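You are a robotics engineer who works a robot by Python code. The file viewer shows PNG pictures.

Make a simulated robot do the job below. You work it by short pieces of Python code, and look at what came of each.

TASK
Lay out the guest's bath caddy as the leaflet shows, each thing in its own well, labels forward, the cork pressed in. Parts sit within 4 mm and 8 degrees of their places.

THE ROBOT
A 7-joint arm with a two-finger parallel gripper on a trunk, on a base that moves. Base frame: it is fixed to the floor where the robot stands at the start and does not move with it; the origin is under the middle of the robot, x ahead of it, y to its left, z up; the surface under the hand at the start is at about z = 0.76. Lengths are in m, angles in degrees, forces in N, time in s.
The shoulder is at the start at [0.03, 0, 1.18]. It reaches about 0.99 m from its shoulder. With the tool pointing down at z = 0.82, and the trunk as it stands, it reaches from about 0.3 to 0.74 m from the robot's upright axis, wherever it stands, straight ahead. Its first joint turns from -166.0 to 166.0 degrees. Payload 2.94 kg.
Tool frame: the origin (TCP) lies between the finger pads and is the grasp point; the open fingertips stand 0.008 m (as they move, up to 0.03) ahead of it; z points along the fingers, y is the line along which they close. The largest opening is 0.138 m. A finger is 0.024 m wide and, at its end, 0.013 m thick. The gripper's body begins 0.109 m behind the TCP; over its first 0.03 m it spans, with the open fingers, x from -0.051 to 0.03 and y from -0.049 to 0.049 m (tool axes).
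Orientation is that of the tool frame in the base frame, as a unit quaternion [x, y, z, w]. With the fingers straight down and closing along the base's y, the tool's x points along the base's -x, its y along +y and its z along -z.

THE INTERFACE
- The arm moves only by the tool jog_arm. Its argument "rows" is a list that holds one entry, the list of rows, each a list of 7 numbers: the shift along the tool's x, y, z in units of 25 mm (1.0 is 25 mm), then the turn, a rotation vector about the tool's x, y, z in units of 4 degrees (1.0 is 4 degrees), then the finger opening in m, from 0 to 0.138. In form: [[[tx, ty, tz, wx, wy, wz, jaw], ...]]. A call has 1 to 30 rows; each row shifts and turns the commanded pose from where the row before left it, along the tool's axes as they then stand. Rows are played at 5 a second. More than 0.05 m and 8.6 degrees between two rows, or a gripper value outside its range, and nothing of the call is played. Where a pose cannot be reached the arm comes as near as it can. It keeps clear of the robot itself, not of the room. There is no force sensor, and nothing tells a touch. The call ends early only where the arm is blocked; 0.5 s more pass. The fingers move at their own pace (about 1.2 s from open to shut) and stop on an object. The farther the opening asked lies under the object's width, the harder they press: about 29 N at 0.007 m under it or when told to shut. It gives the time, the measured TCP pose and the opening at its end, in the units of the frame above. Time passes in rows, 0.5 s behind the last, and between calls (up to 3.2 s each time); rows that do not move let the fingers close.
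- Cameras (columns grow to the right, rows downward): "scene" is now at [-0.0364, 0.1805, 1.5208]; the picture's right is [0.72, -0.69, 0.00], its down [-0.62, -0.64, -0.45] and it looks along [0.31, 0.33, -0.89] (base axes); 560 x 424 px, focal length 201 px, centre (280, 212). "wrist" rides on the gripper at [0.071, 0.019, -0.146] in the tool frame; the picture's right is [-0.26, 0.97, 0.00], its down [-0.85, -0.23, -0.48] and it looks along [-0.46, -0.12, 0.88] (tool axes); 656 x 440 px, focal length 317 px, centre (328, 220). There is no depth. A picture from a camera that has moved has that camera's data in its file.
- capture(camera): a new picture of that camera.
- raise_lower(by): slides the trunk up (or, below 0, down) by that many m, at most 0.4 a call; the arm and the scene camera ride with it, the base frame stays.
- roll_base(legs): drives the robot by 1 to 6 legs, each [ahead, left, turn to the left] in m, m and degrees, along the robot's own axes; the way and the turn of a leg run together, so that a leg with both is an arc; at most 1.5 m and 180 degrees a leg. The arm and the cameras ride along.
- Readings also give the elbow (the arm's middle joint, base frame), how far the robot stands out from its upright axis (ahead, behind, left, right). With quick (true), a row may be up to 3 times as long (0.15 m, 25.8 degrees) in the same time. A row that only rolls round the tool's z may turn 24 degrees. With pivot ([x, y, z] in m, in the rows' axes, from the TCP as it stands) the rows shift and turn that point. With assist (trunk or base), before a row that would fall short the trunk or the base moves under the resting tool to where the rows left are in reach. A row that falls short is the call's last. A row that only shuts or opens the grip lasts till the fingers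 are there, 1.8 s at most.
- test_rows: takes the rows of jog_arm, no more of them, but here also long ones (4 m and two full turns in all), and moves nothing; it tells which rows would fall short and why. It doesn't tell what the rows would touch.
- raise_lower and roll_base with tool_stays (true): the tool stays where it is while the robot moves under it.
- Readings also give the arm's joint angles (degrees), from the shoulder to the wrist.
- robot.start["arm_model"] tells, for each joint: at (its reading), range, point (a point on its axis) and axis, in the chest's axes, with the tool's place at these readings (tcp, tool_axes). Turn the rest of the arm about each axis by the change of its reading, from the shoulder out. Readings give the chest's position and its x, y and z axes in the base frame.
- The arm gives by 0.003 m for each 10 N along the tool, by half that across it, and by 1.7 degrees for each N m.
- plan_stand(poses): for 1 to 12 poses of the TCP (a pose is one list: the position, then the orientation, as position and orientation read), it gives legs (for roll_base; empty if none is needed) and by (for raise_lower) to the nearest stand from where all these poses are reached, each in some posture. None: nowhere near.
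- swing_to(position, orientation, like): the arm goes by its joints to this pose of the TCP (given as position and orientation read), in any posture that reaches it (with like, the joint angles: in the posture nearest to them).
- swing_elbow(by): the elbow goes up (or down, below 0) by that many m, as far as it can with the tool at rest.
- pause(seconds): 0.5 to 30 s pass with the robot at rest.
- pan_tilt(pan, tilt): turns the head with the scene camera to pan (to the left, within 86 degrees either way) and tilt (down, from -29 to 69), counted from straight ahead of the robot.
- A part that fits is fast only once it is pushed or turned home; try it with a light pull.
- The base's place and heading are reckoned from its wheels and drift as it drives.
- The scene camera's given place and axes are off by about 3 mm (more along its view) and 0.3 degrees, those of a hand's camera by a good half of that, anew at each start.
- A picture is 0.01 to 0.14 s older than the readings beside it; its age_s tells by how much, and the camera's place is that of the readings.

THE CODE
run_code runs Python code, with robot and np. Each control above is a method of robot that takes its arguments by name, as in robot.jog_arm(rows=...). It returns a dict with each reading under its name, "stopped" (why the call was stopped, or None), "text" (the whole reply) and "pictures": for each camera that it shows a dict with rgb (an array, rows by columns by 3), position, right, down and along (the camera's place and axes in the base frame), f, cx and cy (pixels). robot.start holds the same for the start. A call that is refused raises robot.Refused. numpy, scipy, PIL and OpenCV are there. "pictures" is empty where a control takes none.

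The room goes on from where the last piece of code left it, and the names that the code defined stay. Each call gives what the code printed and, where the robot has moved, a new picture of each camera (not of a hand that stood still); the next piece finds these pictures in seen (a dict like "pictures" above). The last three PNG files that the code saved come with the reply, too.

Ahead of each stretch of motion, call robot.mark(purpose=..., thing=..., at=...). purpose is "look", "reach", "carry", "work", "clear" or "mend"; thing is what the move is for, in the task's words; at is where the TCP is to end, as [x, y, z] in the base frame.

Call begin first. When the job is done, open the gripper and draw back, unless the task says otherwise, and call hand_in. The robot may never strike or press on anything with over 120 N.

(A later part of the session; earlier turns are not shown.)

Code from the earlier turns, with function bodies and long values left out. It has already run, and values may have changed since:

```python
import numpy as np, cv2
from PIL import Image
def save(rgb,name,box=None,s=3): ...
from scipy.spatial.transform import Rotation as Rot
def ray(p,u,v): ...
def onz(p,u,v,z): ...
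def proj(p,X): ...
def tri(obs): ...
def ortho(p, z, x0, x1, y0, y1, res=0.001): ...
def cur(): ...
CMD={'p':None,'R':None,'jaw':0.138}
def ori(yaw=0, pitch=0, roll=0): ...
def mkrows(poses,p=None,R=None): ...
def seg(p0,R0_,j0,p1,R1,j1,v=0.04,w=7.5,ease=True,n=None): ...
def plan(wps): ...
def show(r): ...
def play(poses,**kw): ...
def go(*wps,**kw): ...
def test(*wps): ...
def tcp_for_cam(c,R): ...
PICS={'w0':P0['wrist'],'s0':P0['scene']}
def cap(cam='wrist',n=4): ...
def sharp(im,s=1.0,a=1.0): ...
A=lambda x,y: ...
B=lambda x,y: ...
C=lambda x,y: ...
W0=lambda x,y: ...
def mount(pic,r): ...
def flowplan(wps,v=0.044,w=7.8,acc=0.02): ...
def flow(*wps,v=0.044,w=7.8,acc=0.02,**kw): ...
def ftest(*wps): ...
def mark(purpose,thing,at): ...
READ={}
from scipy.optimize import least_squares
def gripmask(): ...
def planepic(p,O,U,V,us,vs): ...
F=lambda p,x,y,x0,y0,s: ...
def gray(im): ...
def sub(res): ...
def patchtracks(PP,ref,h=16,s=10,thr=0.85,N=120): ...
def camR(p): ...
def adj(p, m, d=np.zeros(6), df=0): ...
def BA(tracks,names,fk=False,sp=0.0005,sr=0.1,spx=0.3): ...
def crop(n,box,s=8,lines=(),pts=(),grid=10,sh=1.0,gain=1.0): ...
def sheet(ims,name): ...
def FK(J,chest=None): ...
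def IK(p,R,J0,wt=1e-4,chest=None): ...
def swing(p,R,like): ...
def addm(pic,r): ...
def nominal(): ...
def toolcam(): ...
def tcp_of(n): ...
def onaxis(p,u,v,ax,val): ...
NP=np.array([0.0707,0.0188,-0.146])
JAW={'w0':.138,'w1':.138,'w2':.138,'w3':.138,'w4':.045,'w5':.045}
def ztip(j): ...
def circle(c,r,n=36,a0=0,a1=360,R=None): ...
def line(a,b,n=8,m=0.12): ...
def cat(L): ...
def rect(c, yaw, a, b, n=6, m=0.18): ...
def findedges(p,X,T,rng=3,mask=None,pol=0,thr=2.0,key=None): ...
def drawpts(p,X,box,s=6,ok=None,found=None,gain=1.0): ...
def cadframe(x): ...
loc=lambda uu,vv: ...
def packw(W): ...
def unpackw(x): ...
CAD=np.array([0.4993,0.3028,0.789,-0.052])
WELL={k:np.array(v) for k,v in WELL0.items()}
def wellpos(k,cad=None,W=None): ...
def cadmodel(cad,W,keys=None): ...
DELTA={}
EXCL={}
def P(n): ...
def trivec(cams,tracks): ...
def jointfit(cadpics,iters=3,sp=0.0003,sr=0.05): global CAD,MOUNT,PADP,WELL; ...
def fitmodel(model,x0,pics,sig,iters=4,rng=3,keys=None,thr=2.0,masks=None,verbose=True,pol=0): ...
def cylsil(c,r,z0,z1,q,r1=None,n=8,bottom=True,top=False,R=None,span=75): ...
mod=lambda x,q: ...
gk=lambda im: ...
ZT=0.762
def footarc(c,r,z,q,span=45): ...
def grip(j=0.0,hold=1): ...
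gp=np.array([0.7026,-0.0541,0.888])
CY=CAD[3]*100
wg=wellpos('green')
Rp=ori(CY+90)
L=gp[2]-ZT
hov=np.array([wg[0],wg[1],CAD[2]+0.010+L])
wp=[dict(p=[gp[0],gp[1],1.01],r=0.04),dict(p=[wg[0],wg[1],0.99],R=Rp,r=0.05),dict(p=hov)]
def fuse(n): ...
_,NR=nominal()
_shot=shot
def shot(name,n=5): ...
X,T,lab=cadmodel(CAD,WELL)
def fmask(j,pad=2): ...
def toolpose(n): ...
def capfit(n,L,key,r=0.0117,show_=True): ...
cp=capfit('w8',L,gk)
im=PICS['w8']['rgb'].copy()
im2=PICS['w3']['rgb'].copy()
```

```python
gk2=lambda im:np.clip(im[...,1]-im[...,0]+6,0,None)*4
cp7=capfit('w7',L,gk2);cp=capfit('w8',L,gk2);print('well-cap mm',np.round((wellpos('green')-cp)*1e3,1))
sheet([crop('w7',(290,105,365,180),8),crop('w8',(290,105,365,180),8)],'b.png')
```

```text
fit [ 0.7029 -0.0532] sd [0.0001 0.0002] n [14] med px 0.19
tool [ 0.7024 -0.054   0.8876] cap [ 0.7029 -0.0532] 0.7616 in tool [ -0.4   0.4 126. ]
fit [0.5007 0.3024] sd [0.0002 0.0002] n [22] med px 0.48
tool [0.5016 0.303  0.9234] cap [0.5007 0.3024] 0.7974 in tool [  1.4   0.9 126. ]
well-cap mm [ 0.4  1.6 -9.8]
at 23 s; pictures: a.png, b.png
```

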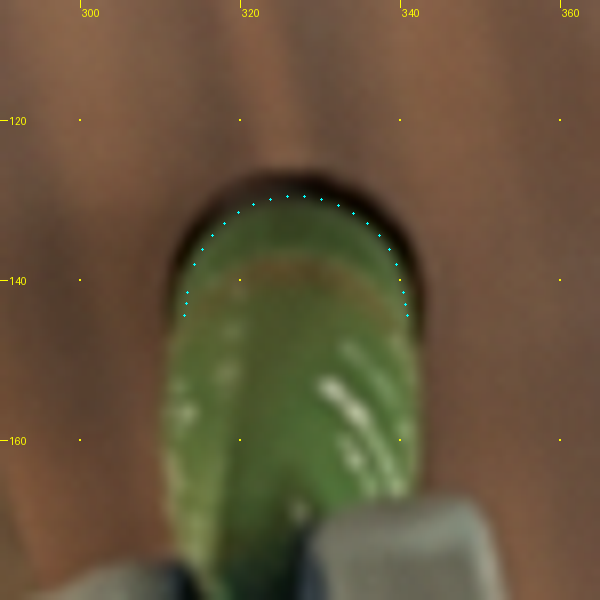

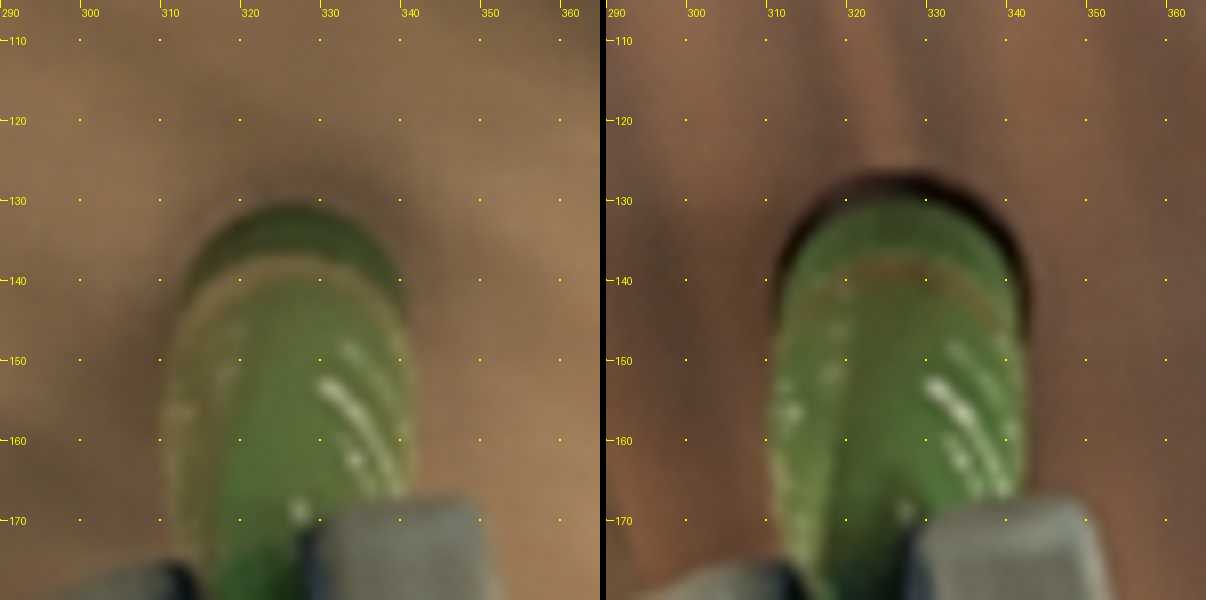

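```python
q=CMD['p']+[0.0003,0.0011,0]
r=flow(dict(p=q-[0,0,0.004],v=0.012,r=0.002),dict(p=q-[0,0,0.0236],v=0.012))
shot('w9')
sheet([crop('w5',(100,90,185,150),8),crop('w4',(230,135,275,215),8),crop('w4',(100,135,160,215),8)],'a.png')
sheet([crop('w9',(290,105,365,180),8)],'b.png')
```

```text
t 23.8 p [0.5017, 0.3034, 0.9014] q [-0.675, 0.738, 0.002, 0.002] open 0.0078 J [-24.1, 48.4, 12.6, 87.3, -12.9, 45.5, -43.1] stopped None chest [0.0002, 0.0008, 1.1787] base [-0.0003, 0.0011, -0.0]
err mm [-0.8 -1.3  2. ] deg [ 0.32 -0.01  0.08]
w9 cam-derived tcp [0.5013 0.3035 0.9014] minus cmd [-1.2 -1.1  2. ] [ 0.35 -0.14  0.07]
at 24 s; pictures: scene, wrist, a.png, b.png
```

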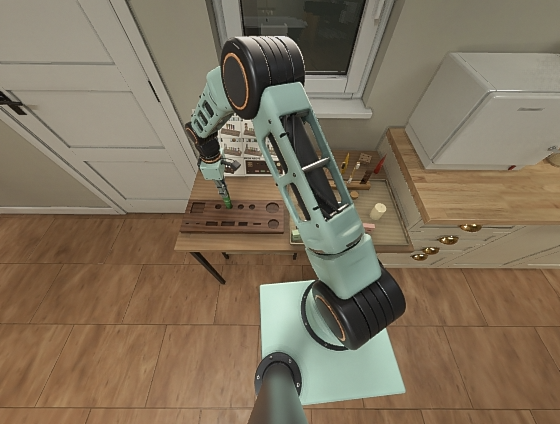

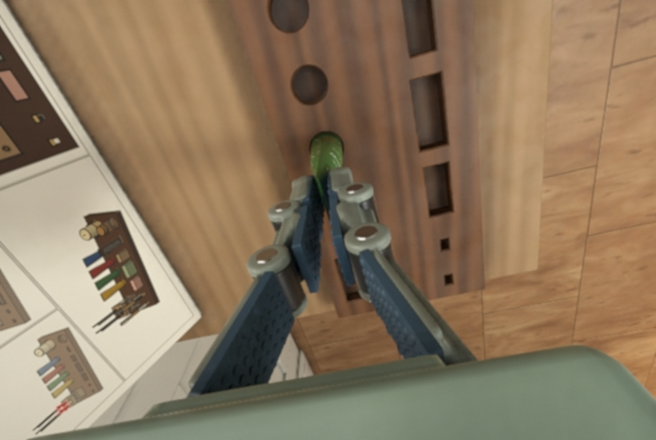

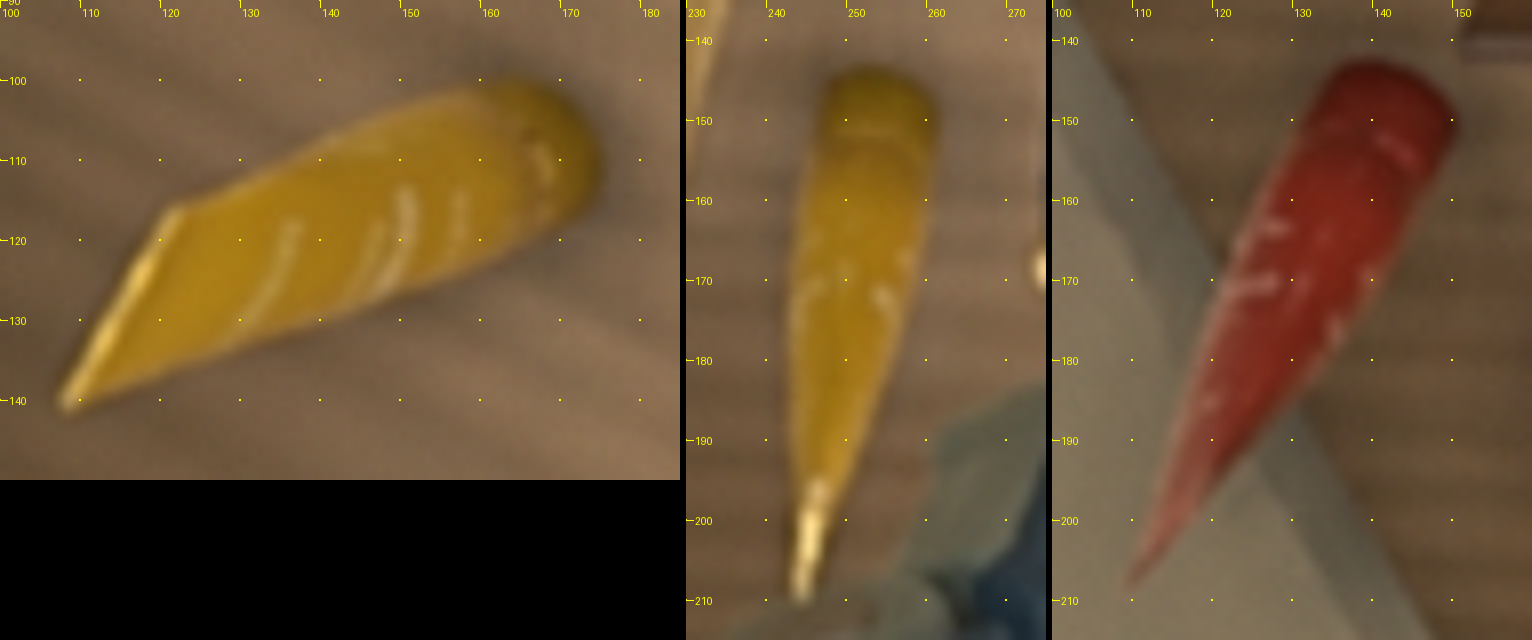

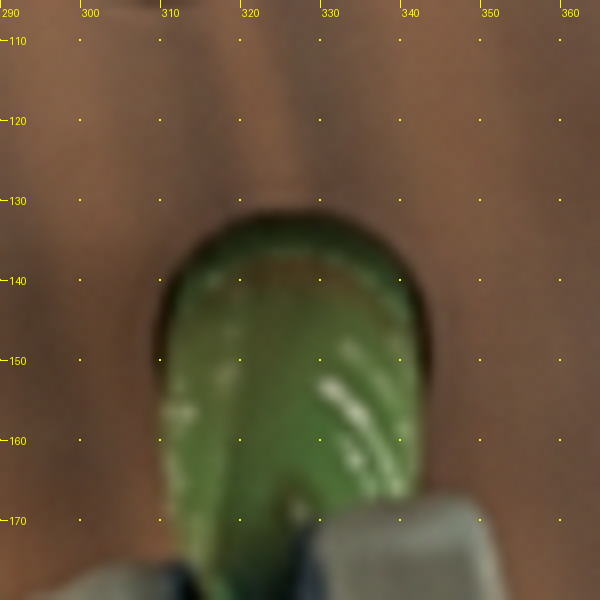

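```python
a=tri([(P('w5'),122,116.5),(P('w4'),246.5,195),(P('w3'),305.6,211.3)]);b=tri([(P('w5'),108.5,140.5),(P('w4'),244.5,210),(P('w3'),302.6,220.8)]);print(a,b)
a,b=a[0],b[0];c=(a+b)/2;yw=np.degrees(np.arctan2(*(b-a)[1::-1]));print(c,np.linalg.norm(a-b),yw)
yk=lambda im:(im[...,1]-im[...,2]*1.5)*2
mod=lambda x,q:cylsil(x[:2],0.0117,ZT,ZT+0.016,q,n=4)
x=fitmodel(mod,c[:2],['w4','w5','w6','w7'],[.003,.003],keys=yk)
YC=np.r_[(x+c[:2])/2,c[2]];YW=yw
Ry=ori(YW)
up=CMD['p']+[0,0,0.055]
wp=[dict(p=up,r=0.02),dict(p=[0.53,0.12,1.02],R=ori(50),r=0.1),dict(p=[YC[0],YC[1],1.03],R=Ry,r=0.06,j=0.04),dict(p=[YC[0],YC[1],0.925])]
ftest(*wp)
mark('clear','green tube',up)
r=grip(0.04)
ps=flowplan(wp)
mark('reach','yellow tube',[YC[0],YC[1],0.888])
r=play(ps)
shot('w10')
crop('w10',(260,100,400,240),6,lines=[[a,b]]).save('a.png')
```

```text
(array([ 0.6711, -0.2546,  0.8848]), [array([-0.9, -0.4]), array([0.2, 0.5]), array([ 0.4, -0.7])]) (array([ 0.7032, -0.2649,  0.8817]), [array([ 0.6, -0.1]), array([0.3, 0.1]), array([-0.6,  0.2])])
[ 0.6872 -0.2597  0.8833] 0.03386904058894486 -17.786885346046745
fit [ 0.689  -0.2605] sd [0.0001 0.0001] n [24, 24, 16, 14] med px 0.33
20 rows: every row is in reach
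t 24.5 p [0.5024, 0.3047, 0.8976] q [-0.674, 0.739, -0.001, -0.001] open 0.0398 J [-24.5, 48.7, 12.4, 87.0, -13.2, 45.7, -42.8] stopped None chest [0.0004, 0.0009, 1.1786] base [-0.0003, 0.0011, -0.0]
err mm [-0.1  0.  -1.8] deg [-0.16  0.01 -0.08]
t 29.0 p [0.6868, -0.2593, 0.9252] q [0.154, 0.988, 0.001, 0.001] open 0.0398 J [19.2, 75.5, -10.5, 26.9, 10.4, 77.9, -6.4] stopped None chest [0.0, -0.0007, 1.1799] base [-0.0003, 0.0011, -0.0]
err mm [-1.3  0.8  0.2] deg [ 0.1  -0.13  0.07]
w10 cam-derived tcp [ 0.688  -0.2596  0.9256] minus cmd [-0.   0.6  0.6] [-0.16 -0.19  0.12]
at 29 s; pictures: scene, wrist, a.png
```

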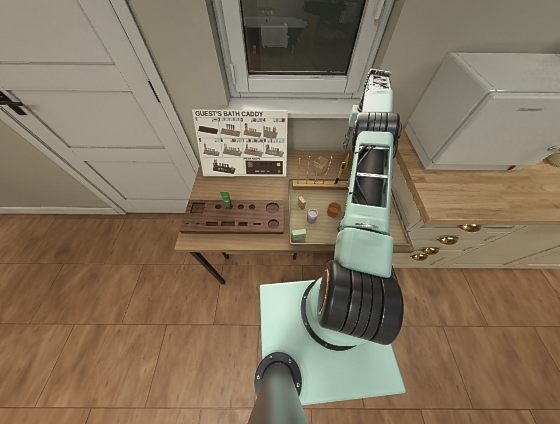

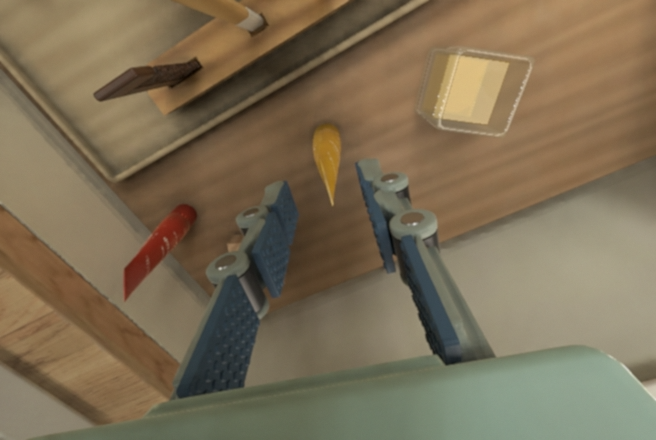

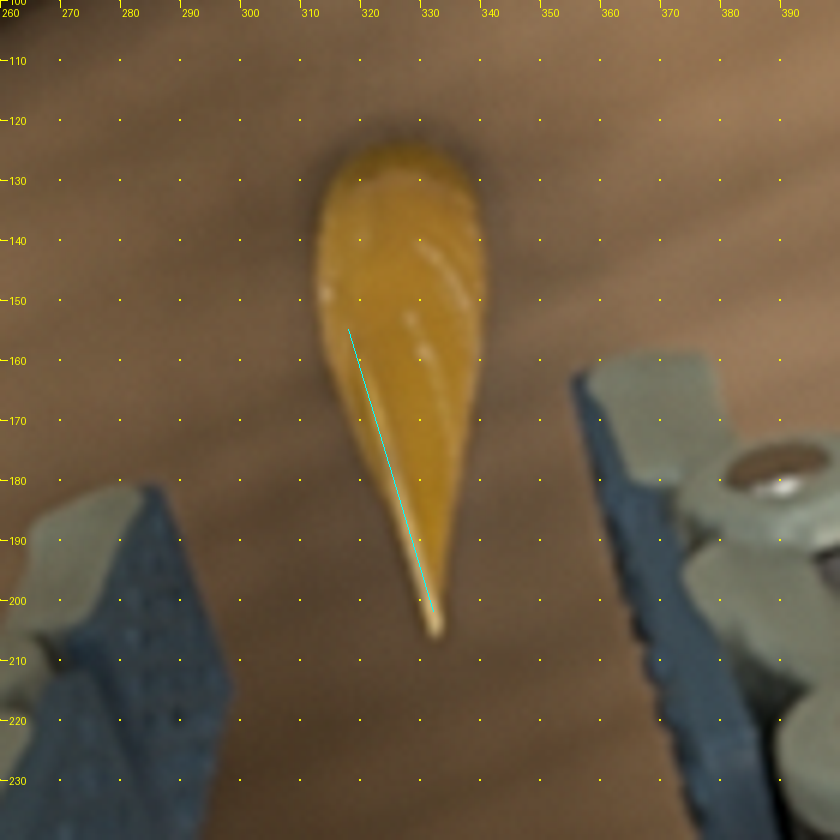

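```python
a=onz(P('w10'),321,158,0.882);b=onz(P('w10'),332.5,205,0.882);print(a,b,np.degrees(np.arctan2(*(b-a)[1::-1])))
x=fitmodel(mod,YC[:2],['w10','w5'],[.003,.003],keys=yk)
p10,_=toolpose('w10');off=p10-CMD['p'];print('tool-cmd',off)
gp=np.array([x[0],x[1],0.888]);Ry=ori(YW-1.5)
L=gp[2]-ZT
wy=wellpos('yellow');Rp=ori(CY-90)
r=flow(dict(p=gp,R=Ry,j=0.035,v=0.025))
r=grip(0.0)
shot('w11')
wp=[dict(p=[gp[0]-0.002,gp[1],1.01],r=0.04),dict(p=[0.685,-0.05,1.04],R=ori(-45),r=0.05),dict(p=[wy[0],wy[1],1.06],R=Rp,r=0.035),dict(p=[wy[0],wy[1],CAD[2]+0.010+L])]
rt=ftest(*wp)
if 0.004<r['opening']<0.013 and 'every row is in reach' in rt['text']:
    mark('carry','yellow tube',[wy[0],wy[1],CAD[2]-0.014+L])
    r=flow(*wp)
    shot('w12')
    X,T,lab=cadmodel(CAD,WELL)
    drawpts(P('w12'),X,(200,40,430,240),5).save('a.png')
```

```text
[ 0.6743 -0.2547  0.882 ] [ 0.7051 -0.2659  0.882 ] -20.02510804566781
fit [ 0.6887 -0.2605] sd [0.0002 0.0001] n [24, 24] med px 0.44
tool-cmd [-0.0004  0.0004  0.0002]
t 30.0 p [0.6882, -0.2587, 0.8878] q [0.167, 0.986, -0.002, 0.001] open 0.0354 J [19.3, 79.3, -10.5, 25.4, 10.6, 75.6, -4.7] stopped None chest [0.0001, -0.0007, 1.1799] base [-0.0003, 0.0011, -0.0]
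err mm [-0.5  1.8 -0.2] deg [-0.25 -0.07  0.06]
t 30.8 p [0.6882, -0.2587, 0.8876] q [0.167, 0.986, -0.001, 0.001] open 0.0086 J [19.3, 79.2, -10.5, 25.6, 10.6, 75.5, -4.7] stopped None chest [0.0001, -0.0007, 1.1799] base [-0.0003, 0.0011, -0.0]
err mm [-0.5  1.8 -0.4] deg [-0.13 -0.09  0.06]
w11 cam-derived tcp [ 0.689  -0.2605  0.8878] minus cmd [ 0.3  0.  -0.2] [-0.28 -0.09  0.12]
23 rows: every row is in reach
t 35.9 p [0.5049, 0.3542, 0.9234] q [0.736, 0.677, 0.001, -0.004] open 0.0086 J [-49.3, 51.5, -20.7, 78.7, 20.7, 53.4, 118.3] stopped None chest [0.0001, -0.0007, 1.1796] base [-0.0003, 0.0011, -0.0]
err mm [-0.9  0.6 -0.2] deg [0.42 0.22 0.4 ]
w12 cam-derived tcp [0.5062 0.354  0.9236] minus cmd [0.4 0.4 0. ] [0.39 0.24 0.12]
at 36 s; pictures: scene, wrist, a.png
```

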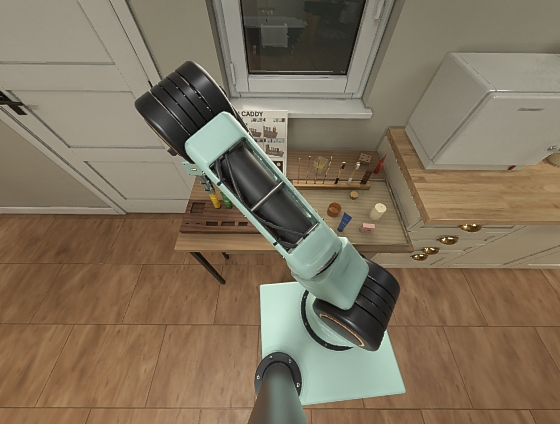

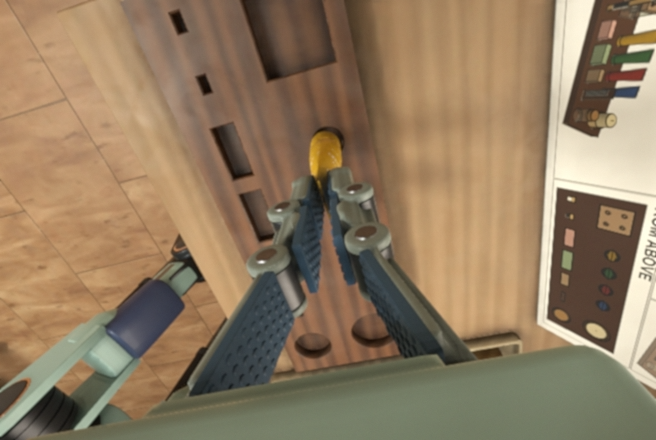

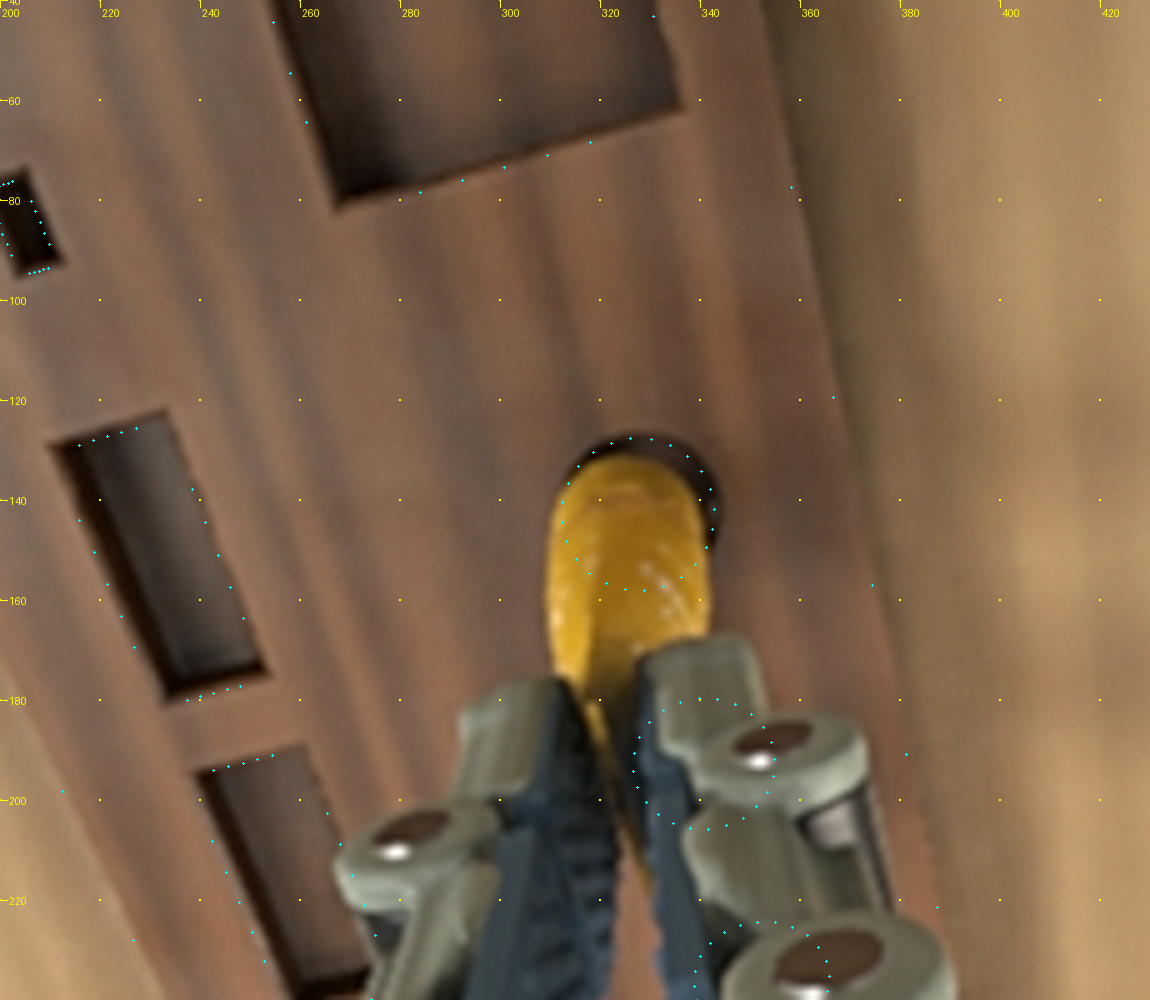

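```python
EXCL['w9']=['green','yellow','diff'];EXCL['w12']=['green','yellow','red','blue']
_,NR=nominal()
CADPICS=['w0','w5','w4','w8','w9','w12']
jointfit(CADPICS,sp=0.0005,sr=0.08)
yk2=lambda im:np.clip(im[...,1]-im[...,2]*2.2,0,None)*2
capfit('w11',L,yk2);cp=capfit('w12',L,yk2);print('well-cap mm',np.round((wellpos('yellow')-cp)*1e3,1))
sheet([crop('w11',(290,105,365,180),8),crop('w12',(290,105,365,180),8)],'b.png')
```

```text
mount mm [ 1.39  0.86 -0.01] [0.3  0.51 0.67] deg [0.153 0.051 0.024] [0.065 0.067 0.067]
caddy [ 0.5016  0.3043  0.7872 -0.0517] [0.0004 0.0004 0.0008 0.0008] pad [0.0113 0.0331 0.004  0.0255]
w0 326 med px 0.15; w5 239 med px 0.18; w4 32 med px 0.19; w8 150 med px 0.2; w9 146 med px 0.24; w12 120 med px 0.27; 
w0 [-0.08  0.5  -0.15] [ 0.08  0.02 -0.01]
w1 [ 0.17  0.31 -0.06] [0.02 0.01 0.08]
w12 [-0.27 -0.2  -0.43] [-0.02  0.02 -0.01]
w2 [-0.12 -0.03 -0.34] [-0.02  0.01 -0.01]
w3 [-0.04  0.12  0.13] [ 0.03 -0.02  0.04]
w4 [ 0.19 -0.27 -0.19] [-0.19 -0.02 -0.02]
w5 [-0.16  0.05  0.07] [-0.03  0.01 -0.01]
w8 [ 0.37 -0.39  0.51] [-0.03 -0.04  0.03]
w9 [-0.01 -0.02  0.87] [-0.    0.01 -0.06]
yellow [-49.9   0.1  27.3] [0.5062 0.354  0.7872]
green [-0.   0.  27.3] [0.5016 0.3043 0.7872]
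red [50.  -0.1 28.2] [0.497  0.2545 0.7872]
blue [99.8  0.  27.9] [0.4926 0.205  0.7872]
glass [190.9  -4.1  59.1] [0.4803 0.1145 0.7872]
jar [196.8 -85.8  47.2] [0.3984 0.116  0.7872]
diff [-138.9   -6.2   58.    58.2] [0.5079 0.4432 0.7872]
pink [-62.8 -85.9  49.4  21.8] [0.4216 0.3746 0.7872]
gsoap [  5.3 -86.   56.8  24.4] [0.4155 0.3068 0.7872]
tan [ 67.8 -85.7  38.8  19.8] [0.4101 0.2445 0.7872]
comb [128.1 -85.8  31.8   7.6] [0.4046 0.1845 0.7872]
black [-122.   -86.3   13.9    8.1] [0.4266 0.4336 0.7872]
white [-166.6  -86.2   13.3    8.2] [0.4307 0.478  0.7872]
outline [ 24.9 -42.  430.4 160.4] [0.4575 0.2833 0.7872]
fit [ 0.6895 -0.2622] sd [0.0001 0.0001] n [21] med px 0.17
tool [ 0.6886 -0.2598  0.8878] cap [ 0.6895 -0.2622] 0.7618 in tool [ -1.3  -1.7 126. ]
fit [0.5035 0.3536] sd [0.0001 0.0001] n [22] med px 0.19
tool [0.5054 0.3537 0.9231] cap [0.5035 0.3536] 0.7971 in tool [ -1.2  -1.4 126. ]
well-cap mm [ 2.7  0.4 -9.9]
at 36 s; pictures: a.png, b.png
```

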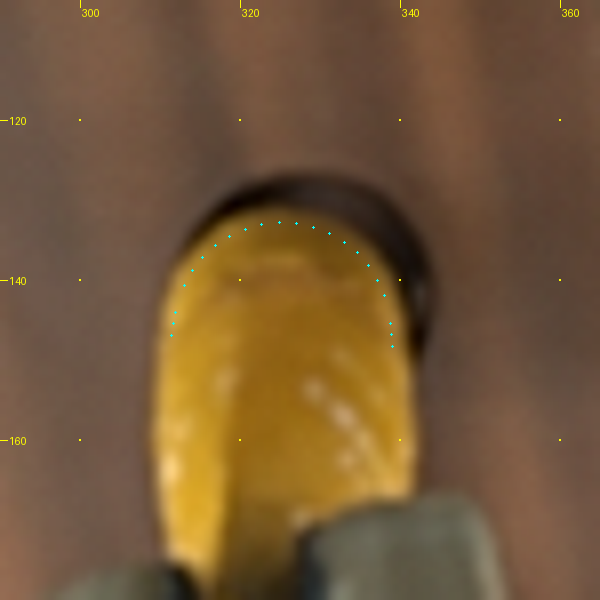

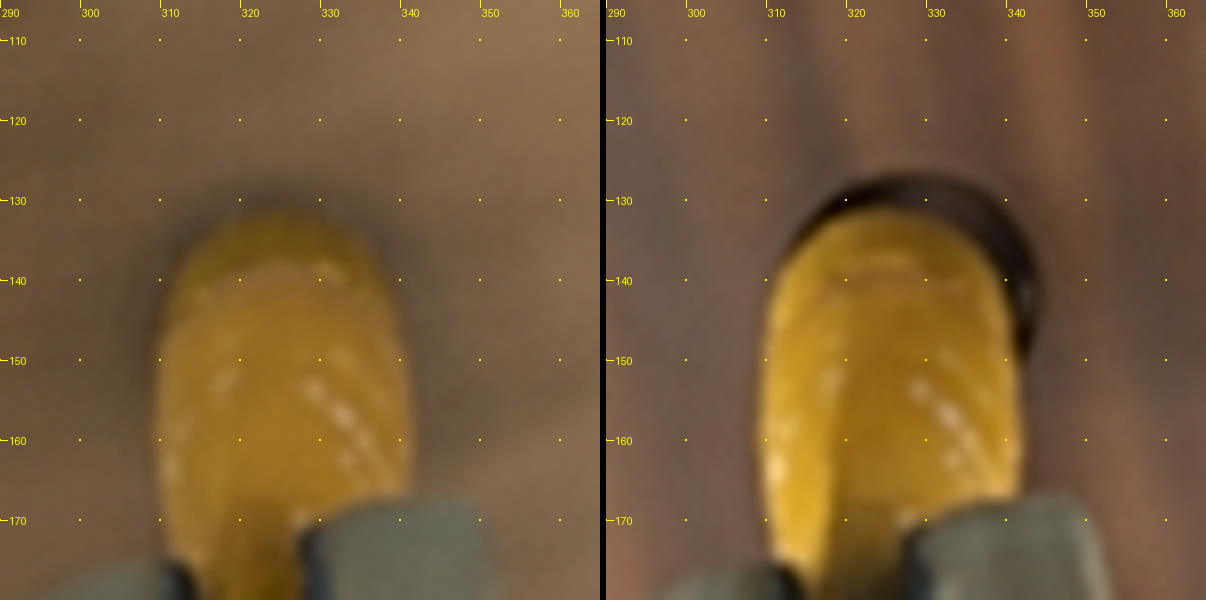

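```python
q=CMD['p']+[0.0026,-0.0004,0]
r=flow(dict(p=q-[0,0,0.004],v=0.012,r=0.002),dict(p=q-[0,0,0.0230],v=0.012))
shot('w13')
sheet([crop('w10',(0,170,220,420),4,grid=20),crop('w13',(290,105,365,230),8)],'a.png')
sheet([crop('w4',(0,100,170,300),4.5,grid=20),crop('w3',(0,40,210,290),4,grid=20)],'b.png')
```

```text
t 37.7 p [0.5087, 0.3538, 0.9009] q [0.737, 0.676, 0.001, 0.001] open 0.0086 J [-49.0, 54.0, -20.4, 78.1, 21.0, 51.6, 118.2] stopped None chest [0.0001, -0.0006, 1.1796] base [-0.0003, 0.0011, -0.0]
err mm [0.3 0.6 0.3] deg [-0.01 -0.16  0.24]
w13 cam-derived tcp [0.5084 0.3534 0.9016] minus cmd [-0.   0.2  1. ] [-0.17 -0.05  0.3 ]
at 38 s; pictures: scene, wrist, a.png, b.png
```

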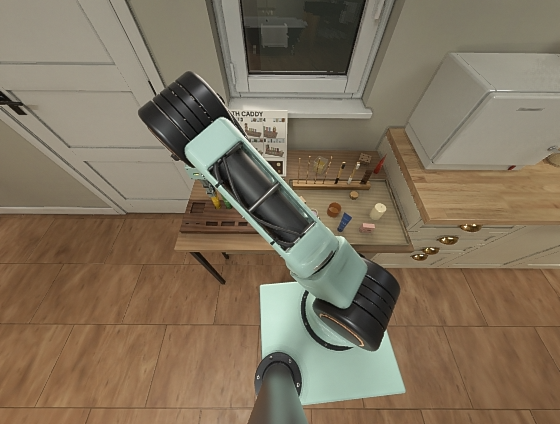

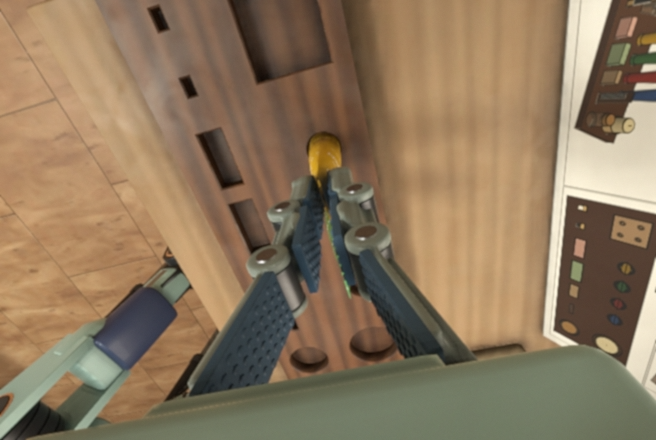

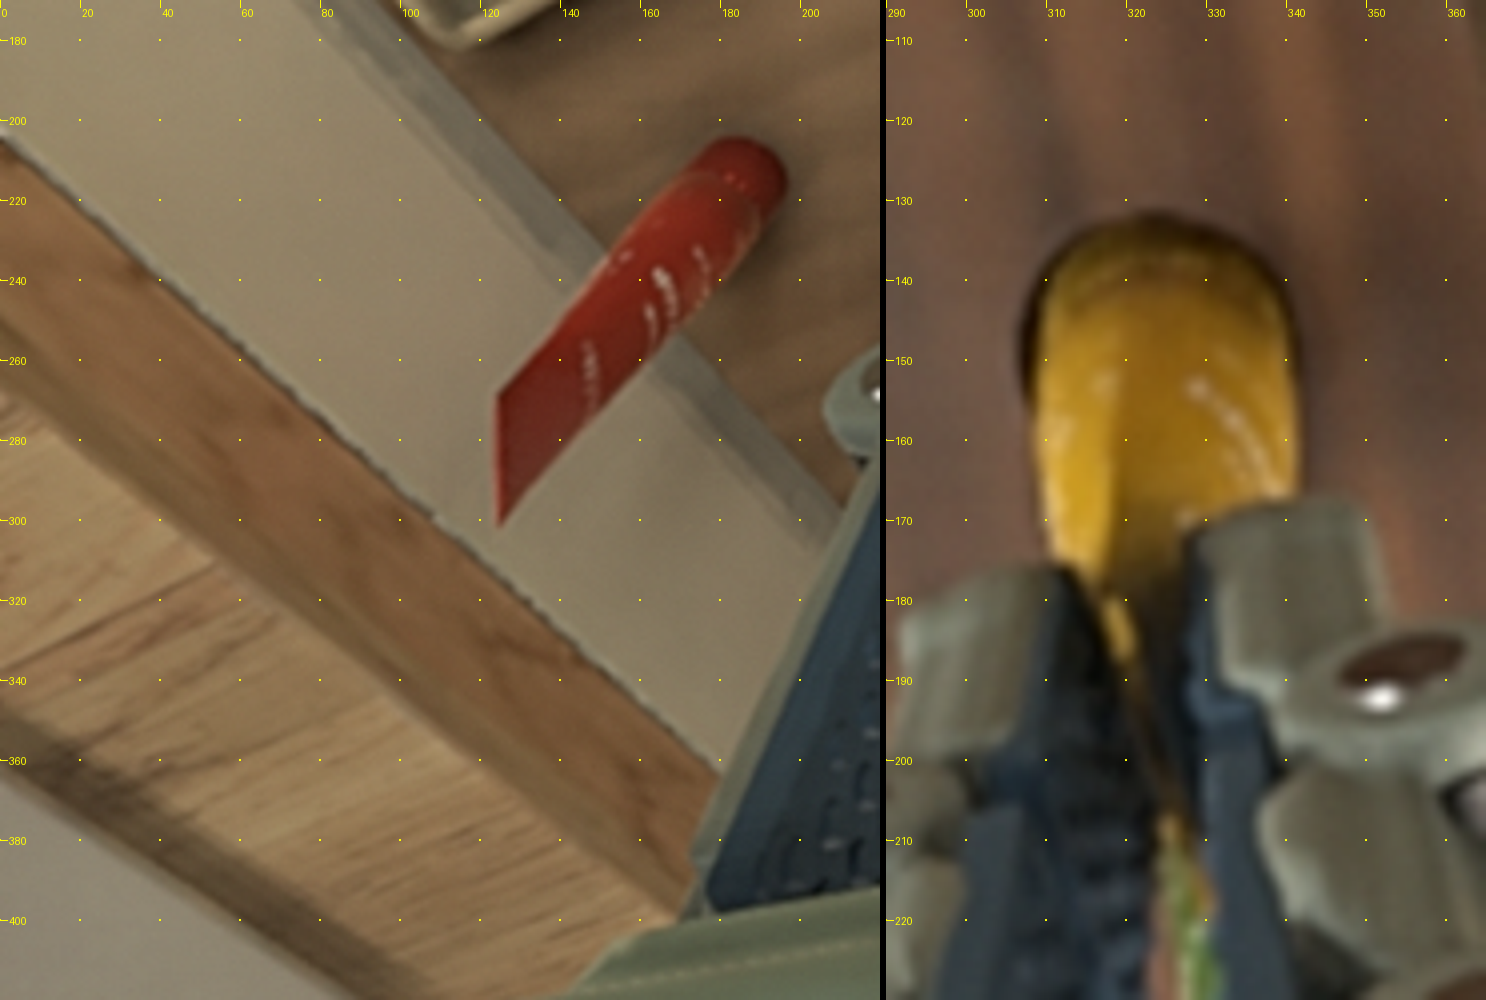

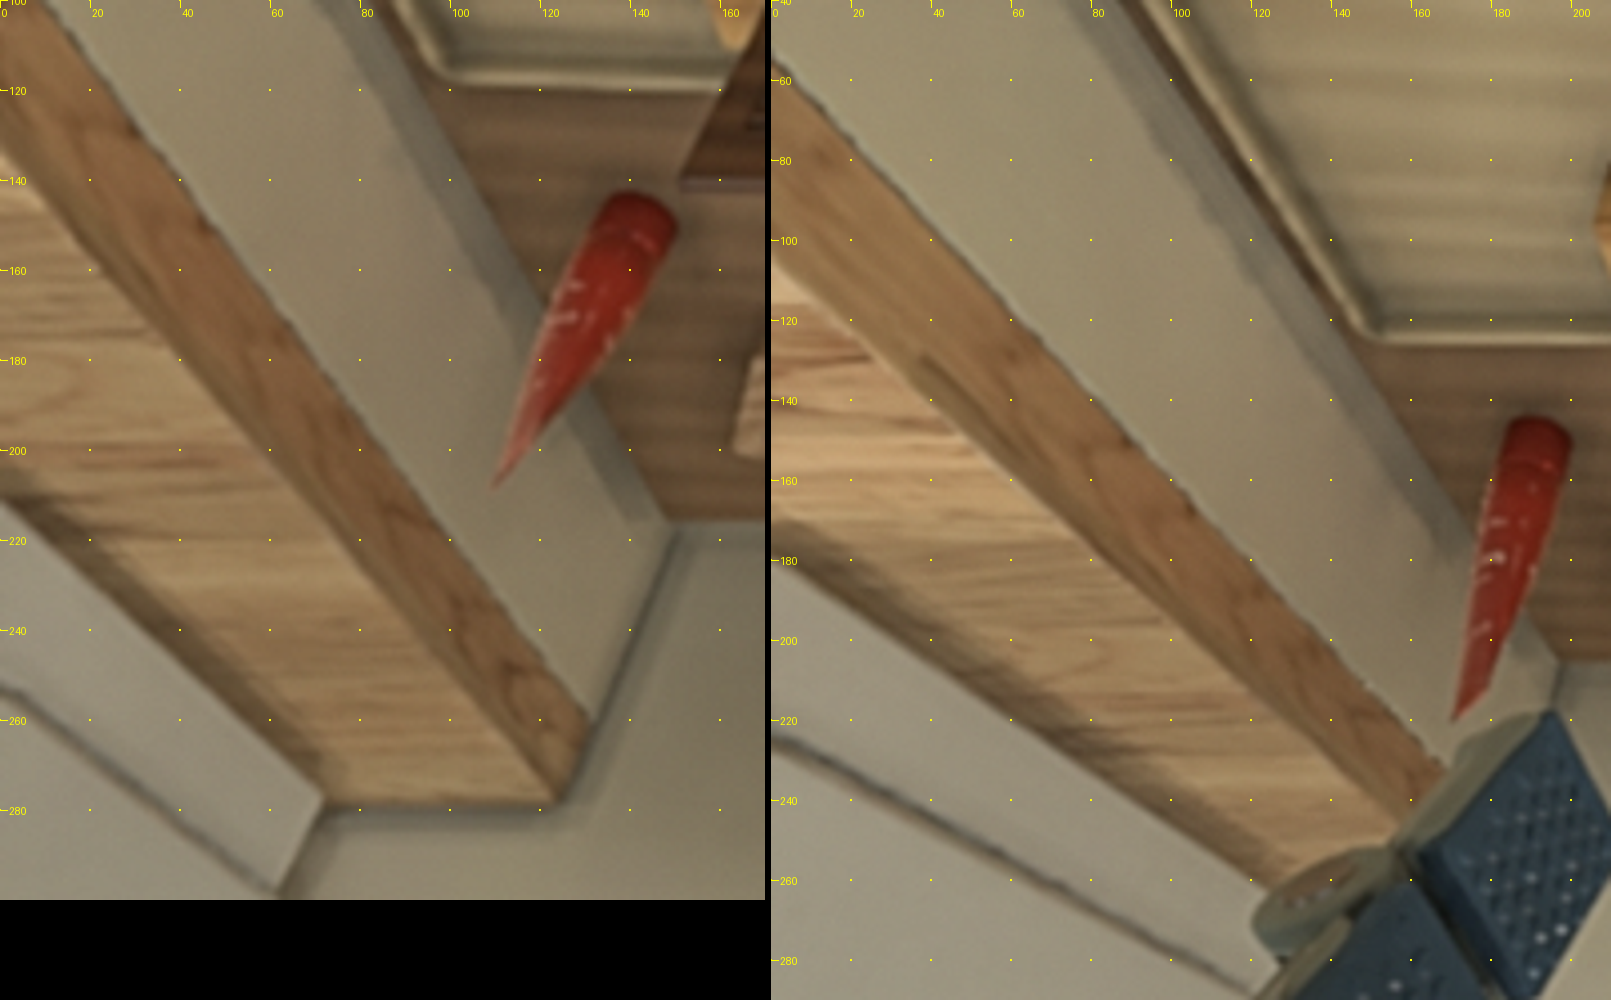

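```python
_,Uc,Vc=cadframe(CAD)
def hline(obs,x0):
    def res(x):
        o=Uc*x[0]+[0,0,x[1]];out=[]
        for n,u,v in obs:
            c,d=ray(P(n),u,v);nr=np.cross(d,Vc);nr/=np.linalg.norm(nr);out.append((c-o)@nr)
        return out
    s=least_squares(res,x0);print('u,z',s.x,'res mm',np.round(s.fun*1e3,1),'y at x=.67:',(-(s.x[0]-0.67*Uc[0])/-Uc[1]));return s.x
lo=hline([('w10',0,204),('w10',179,363),('w4',11,100),('w4',131,259),('w3',0,54),('w3',167,234)],[0.42,0.88])
hi=hline([('w10',0,261),('w10',169,400),('w4',0,132),('w4',124,278),('w3',0,106),('w3',156,251)],[0.42,0.9])
a=tri([(P('w10'),124.5,269.5),(P('w3'),179,212)]);b=tri([(P('w10'),125,301),(P('w3'),170.7,220),(P('w4'),109.7,208)]);print(a,b)
a,b=a[0],b[0];c=(a+b)/2;yw=np.degrees(np.arctan2(*(b-a)[1::-1]));print(c,np.linalg.norm(a-b),yw)
a=onz(P('w10'),124.5,269.5,0.8815);b=onz(P('w10'),125,301,0.8815);print((a+b)/2,np.degrees(np.arctan2(*(b-a)[1::-1])))
rk=lambda im:(im[...,1]*2)
x=fitmodel(mod,c[:2],['w3','w4','w5','w10'],[.003,.003],keys=rk)
print('red u',np.r_[x,0]@Uc)
```

```text
u,z [0.4432 0.8428] res mm [-0.2 -0.2  0.  -0.2 -1.4  2. ] y at x=.67: -0.505620741411946
u,z [0.4536 0.8724] res mm [-2.1 -0.2 -0.9 -0.3 -0.9  4.4] y at x=.67: -0.5160900647630574
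(array([ 0.6666, -0.4249,  0.8799]), [array([ 0.6, -0.6]), array([-0.3,  0.3])]) (array([ 0.6875, -0.4487,  0.8794]), [array([ 1.1, -1.4]), array([-1.1,  0.6]), array([0.5, 0.2])])
[ 0.677  -0.4368  0.8796] 0.03173902780491407 -48.81165905457636
[ 0.6768 -0.436   0.8815] -49.11168766803454
fit [ 0.6759 -0.4362] sd [0.0001 0.0001] n [24, 24, 24, 24] med px 0.5
red u 0.3734815680549886
at 38 s; pictures: none, as the robot has not moved
```

```python
RC=np.array([0.6763,-0.4363]);RW=-49.0;Rr=ori(RW,20)
gp=np.r_[RC,0.860]-Rr.apply([0,0,0.0275]);print(gp)
up=CMD['p']+[0,0,0.06]
wp=[dict(p=up,r=0.02),dict(p=[0.53,0.12,1.03],R=ori(-80,5),r=0.1),dict(p=[gp[0]-0.015,gp[1]+0.02,1.04],R=Rr,r=0.06,j=0.035),dict(p=gp+[0,0,0.04])]
rt=ftest(*wp)
if 'every row is in reach' in rt['text']:
    mark('clear','yellow tube',up)
    r=grip(0.04)
    ps=flowplan(wp)
    mark('reach','red tube',gp)
    r=play(ps)
    shot('w14')
    e=np.array([np.cos(np.radians(RW)),np.sin(np.radians(RW)),0])*0.016;c=np.r_[RC,0.881]
    crop('w14',(260,100,400,280),6,lines=[[c-e,c+e]]).save('a.png')
```

```text
[ 0.6701 -0.4292  0.8858]
24 rows: every row is in reach
t 39.1 p [0.5089, 0.3539, 0.901] q [0.737, 0.676, 0.001, 0.001] open 0.04 J [-49.0, 54.0, -20.4, 78.0, 21.0, 51.6, 118.2] stopped None chest [0.0001, -0.0007, 1.1796] base [-0.0003, 0.0011, -0.0]
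err mm [0.5 0.7 0.4] deg [-0.01 -0.16  0.24]
t 44.4 p [0.6701, -0.4312, 0.926] q [0.409, 0.896, -0.073, 0.158] open 0.0353 J [25.8, 68.6, -16.1, 44.9, 11.1, 48.6, 13.8] stopped None chest [0.0, -0.0006, 1.1804] base [-0.0003, 0.0011, -0.0]
err mm [-0.  -2.   0.2] deg [-0.09  0.04 -0.09]
w14 cam-derived tcp [ 0.6707 -0.4304  0.9264] minus cmd [ 0.5 -1.2  0.5] [-0.02  0.06 -0.04]
at 44 s; pictures: scene, wrist, a.png
```

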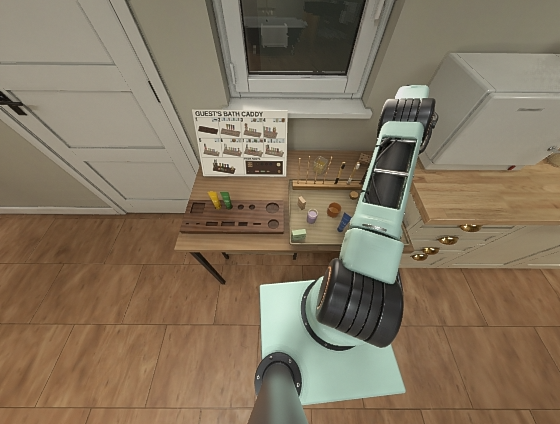

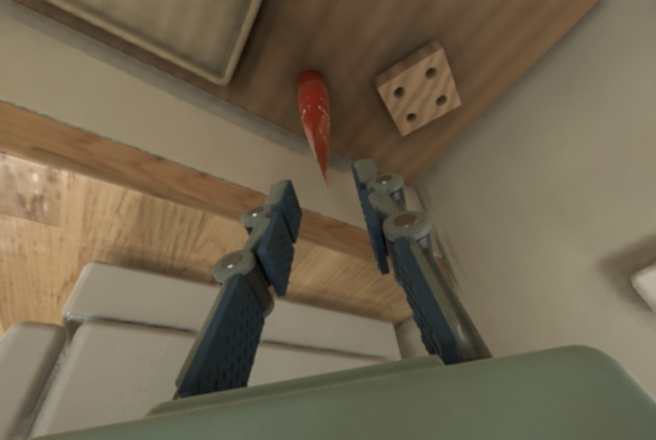

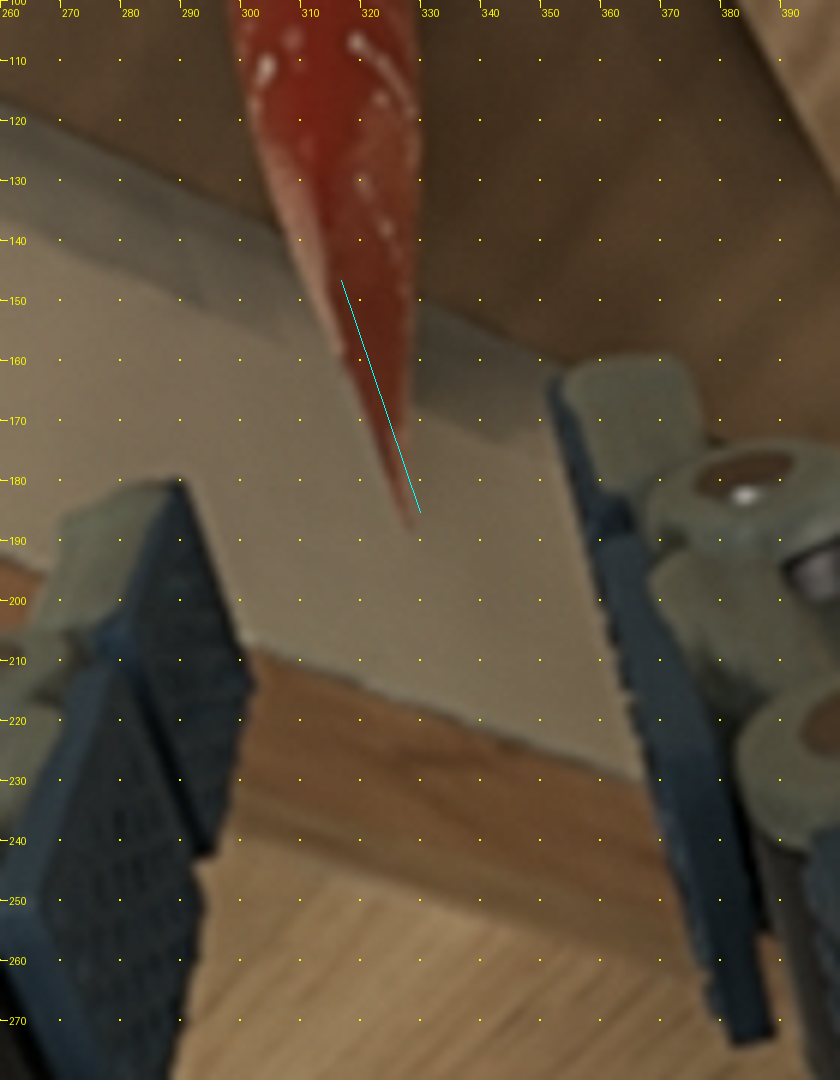

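```python
a=onz(P('w14'),314,148,0.881);b=onz(P('w14'),328.3,187.5,0.881);print(a,b,(a+b)/2,np.degrees(np.arctan2(*(b-a)[1::-1])))
x=fitmodel(mod,RC,['w14'],[.003,.003],keys=rk)
p14,_=toolpose('w14');off=p14-CMD['p'];print('tool-cmd',off)
RC=(x+(a+b)[:2]/2)/2
gp=np.r_[RC,0.860]-Rr.apply([0,0,0.0275]);capoff=np.r_[RC,ZT]-gp;gp[:2]-=off[:2]*0.7
r=flow(dict(p=gp,j=0.03,v=0.025))
r=grip(0.0)
shot('w15')
wr=wellpos('red');Rp=ori(CY-90,20);captool=Rr.inv().apply(capoff)
hov=wr+[0,0,0.010]-Rp.apply(captool)
wp=[dict(p=[gp[0],gp[1]+0.003,1.01],r=0.04),dict(p=[0.685,-0.05,1.04],R=ori(-65,20),r=0.05),dict(p=[hov[0],hov[1],1.04],R=Rp,r=0.04),dict(p=hov)]
rt=ftest(*wp)
if 0.004<r['opening']<0.013 and 'every row is in reach' in rt['text']:
    mark('carry','red tube',hov-[0,0,0.023])
    r=flow(*wp)
    shot('w16')
    X,T,lab=cadmodel(CAD,WELL)
    drawpts(P('w16'),X,(180,0,430,220),5).save('a.png')
```

```text
[ 0.6645 -0.4257  0.881 ] [ 0.6865 -0.4505  0.881 ] [ 0.6755 -0.4381  0.881 ] -48.37594632475051
fit [ 0.6747 -0.4368] sd [0.0001 0.0001] n [24] med px 0.25
tool-cmd [ 0.0002 -0.001   0.0002]
t 45.5 p [0.6693, -0.43, 0.8881] q [0.409, 0.896, -0.072, 0.158] open 0.03 J [26.0, 71.8, -15.7, 45.0, 11.3, 45.3, 14.0] stopped None chest [0.0, -0.0007, 1.1804] base [-0.0003, 0.0011, -0.0]
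err mm [ 0.5 -0.3  2.3] deg [ 0.01 -0.01 -0.07]
t 46.2 p [0.6692, -0.4292, 0.8859] q [0.409, 0.896, -0.073, 0.158] open 0.0091 J [25.9, 71.9, -15.7, 45.1, 11.2, 45.2, 14.0] stopped None chest [0.0001, -0.0007, 1.1804] base [-0.0003, 0.0011, -0.0]
err mm [0.4 0.5 0.1] deg [-0.09  0.04 -0.09]
w15 cam-derived tcp [ 0.6699 -0.4297  0.887 ] minus cmd [ 1.  -0.1  1.2] [0.   0.06 0.01]
25 rows: every row is in reach
t 51.6 p [0.4972, 0.2627, 0.9202] q [0.727, 0.664, -0.129, 0.117] open 0.0091 J [-56.9, 57.0, -33.6, 78.2, 13.6, 64.1, 121.4] stopped None chest [0.0001, -0.0006, 1.1803] base [-0.0003, 0.0011, -0.0]
err mm [-0.7 -1.2 -0.8] deg [-0.05  0.07 -0.01]
w16 cam-derived tcp [0.4981 0.2627 0.9208] minus cmd [ 0.3 -1.2 -0.2] [-0.1   0.09  0.07]
at 52 s; pictures: scene, wrist, a.png
```

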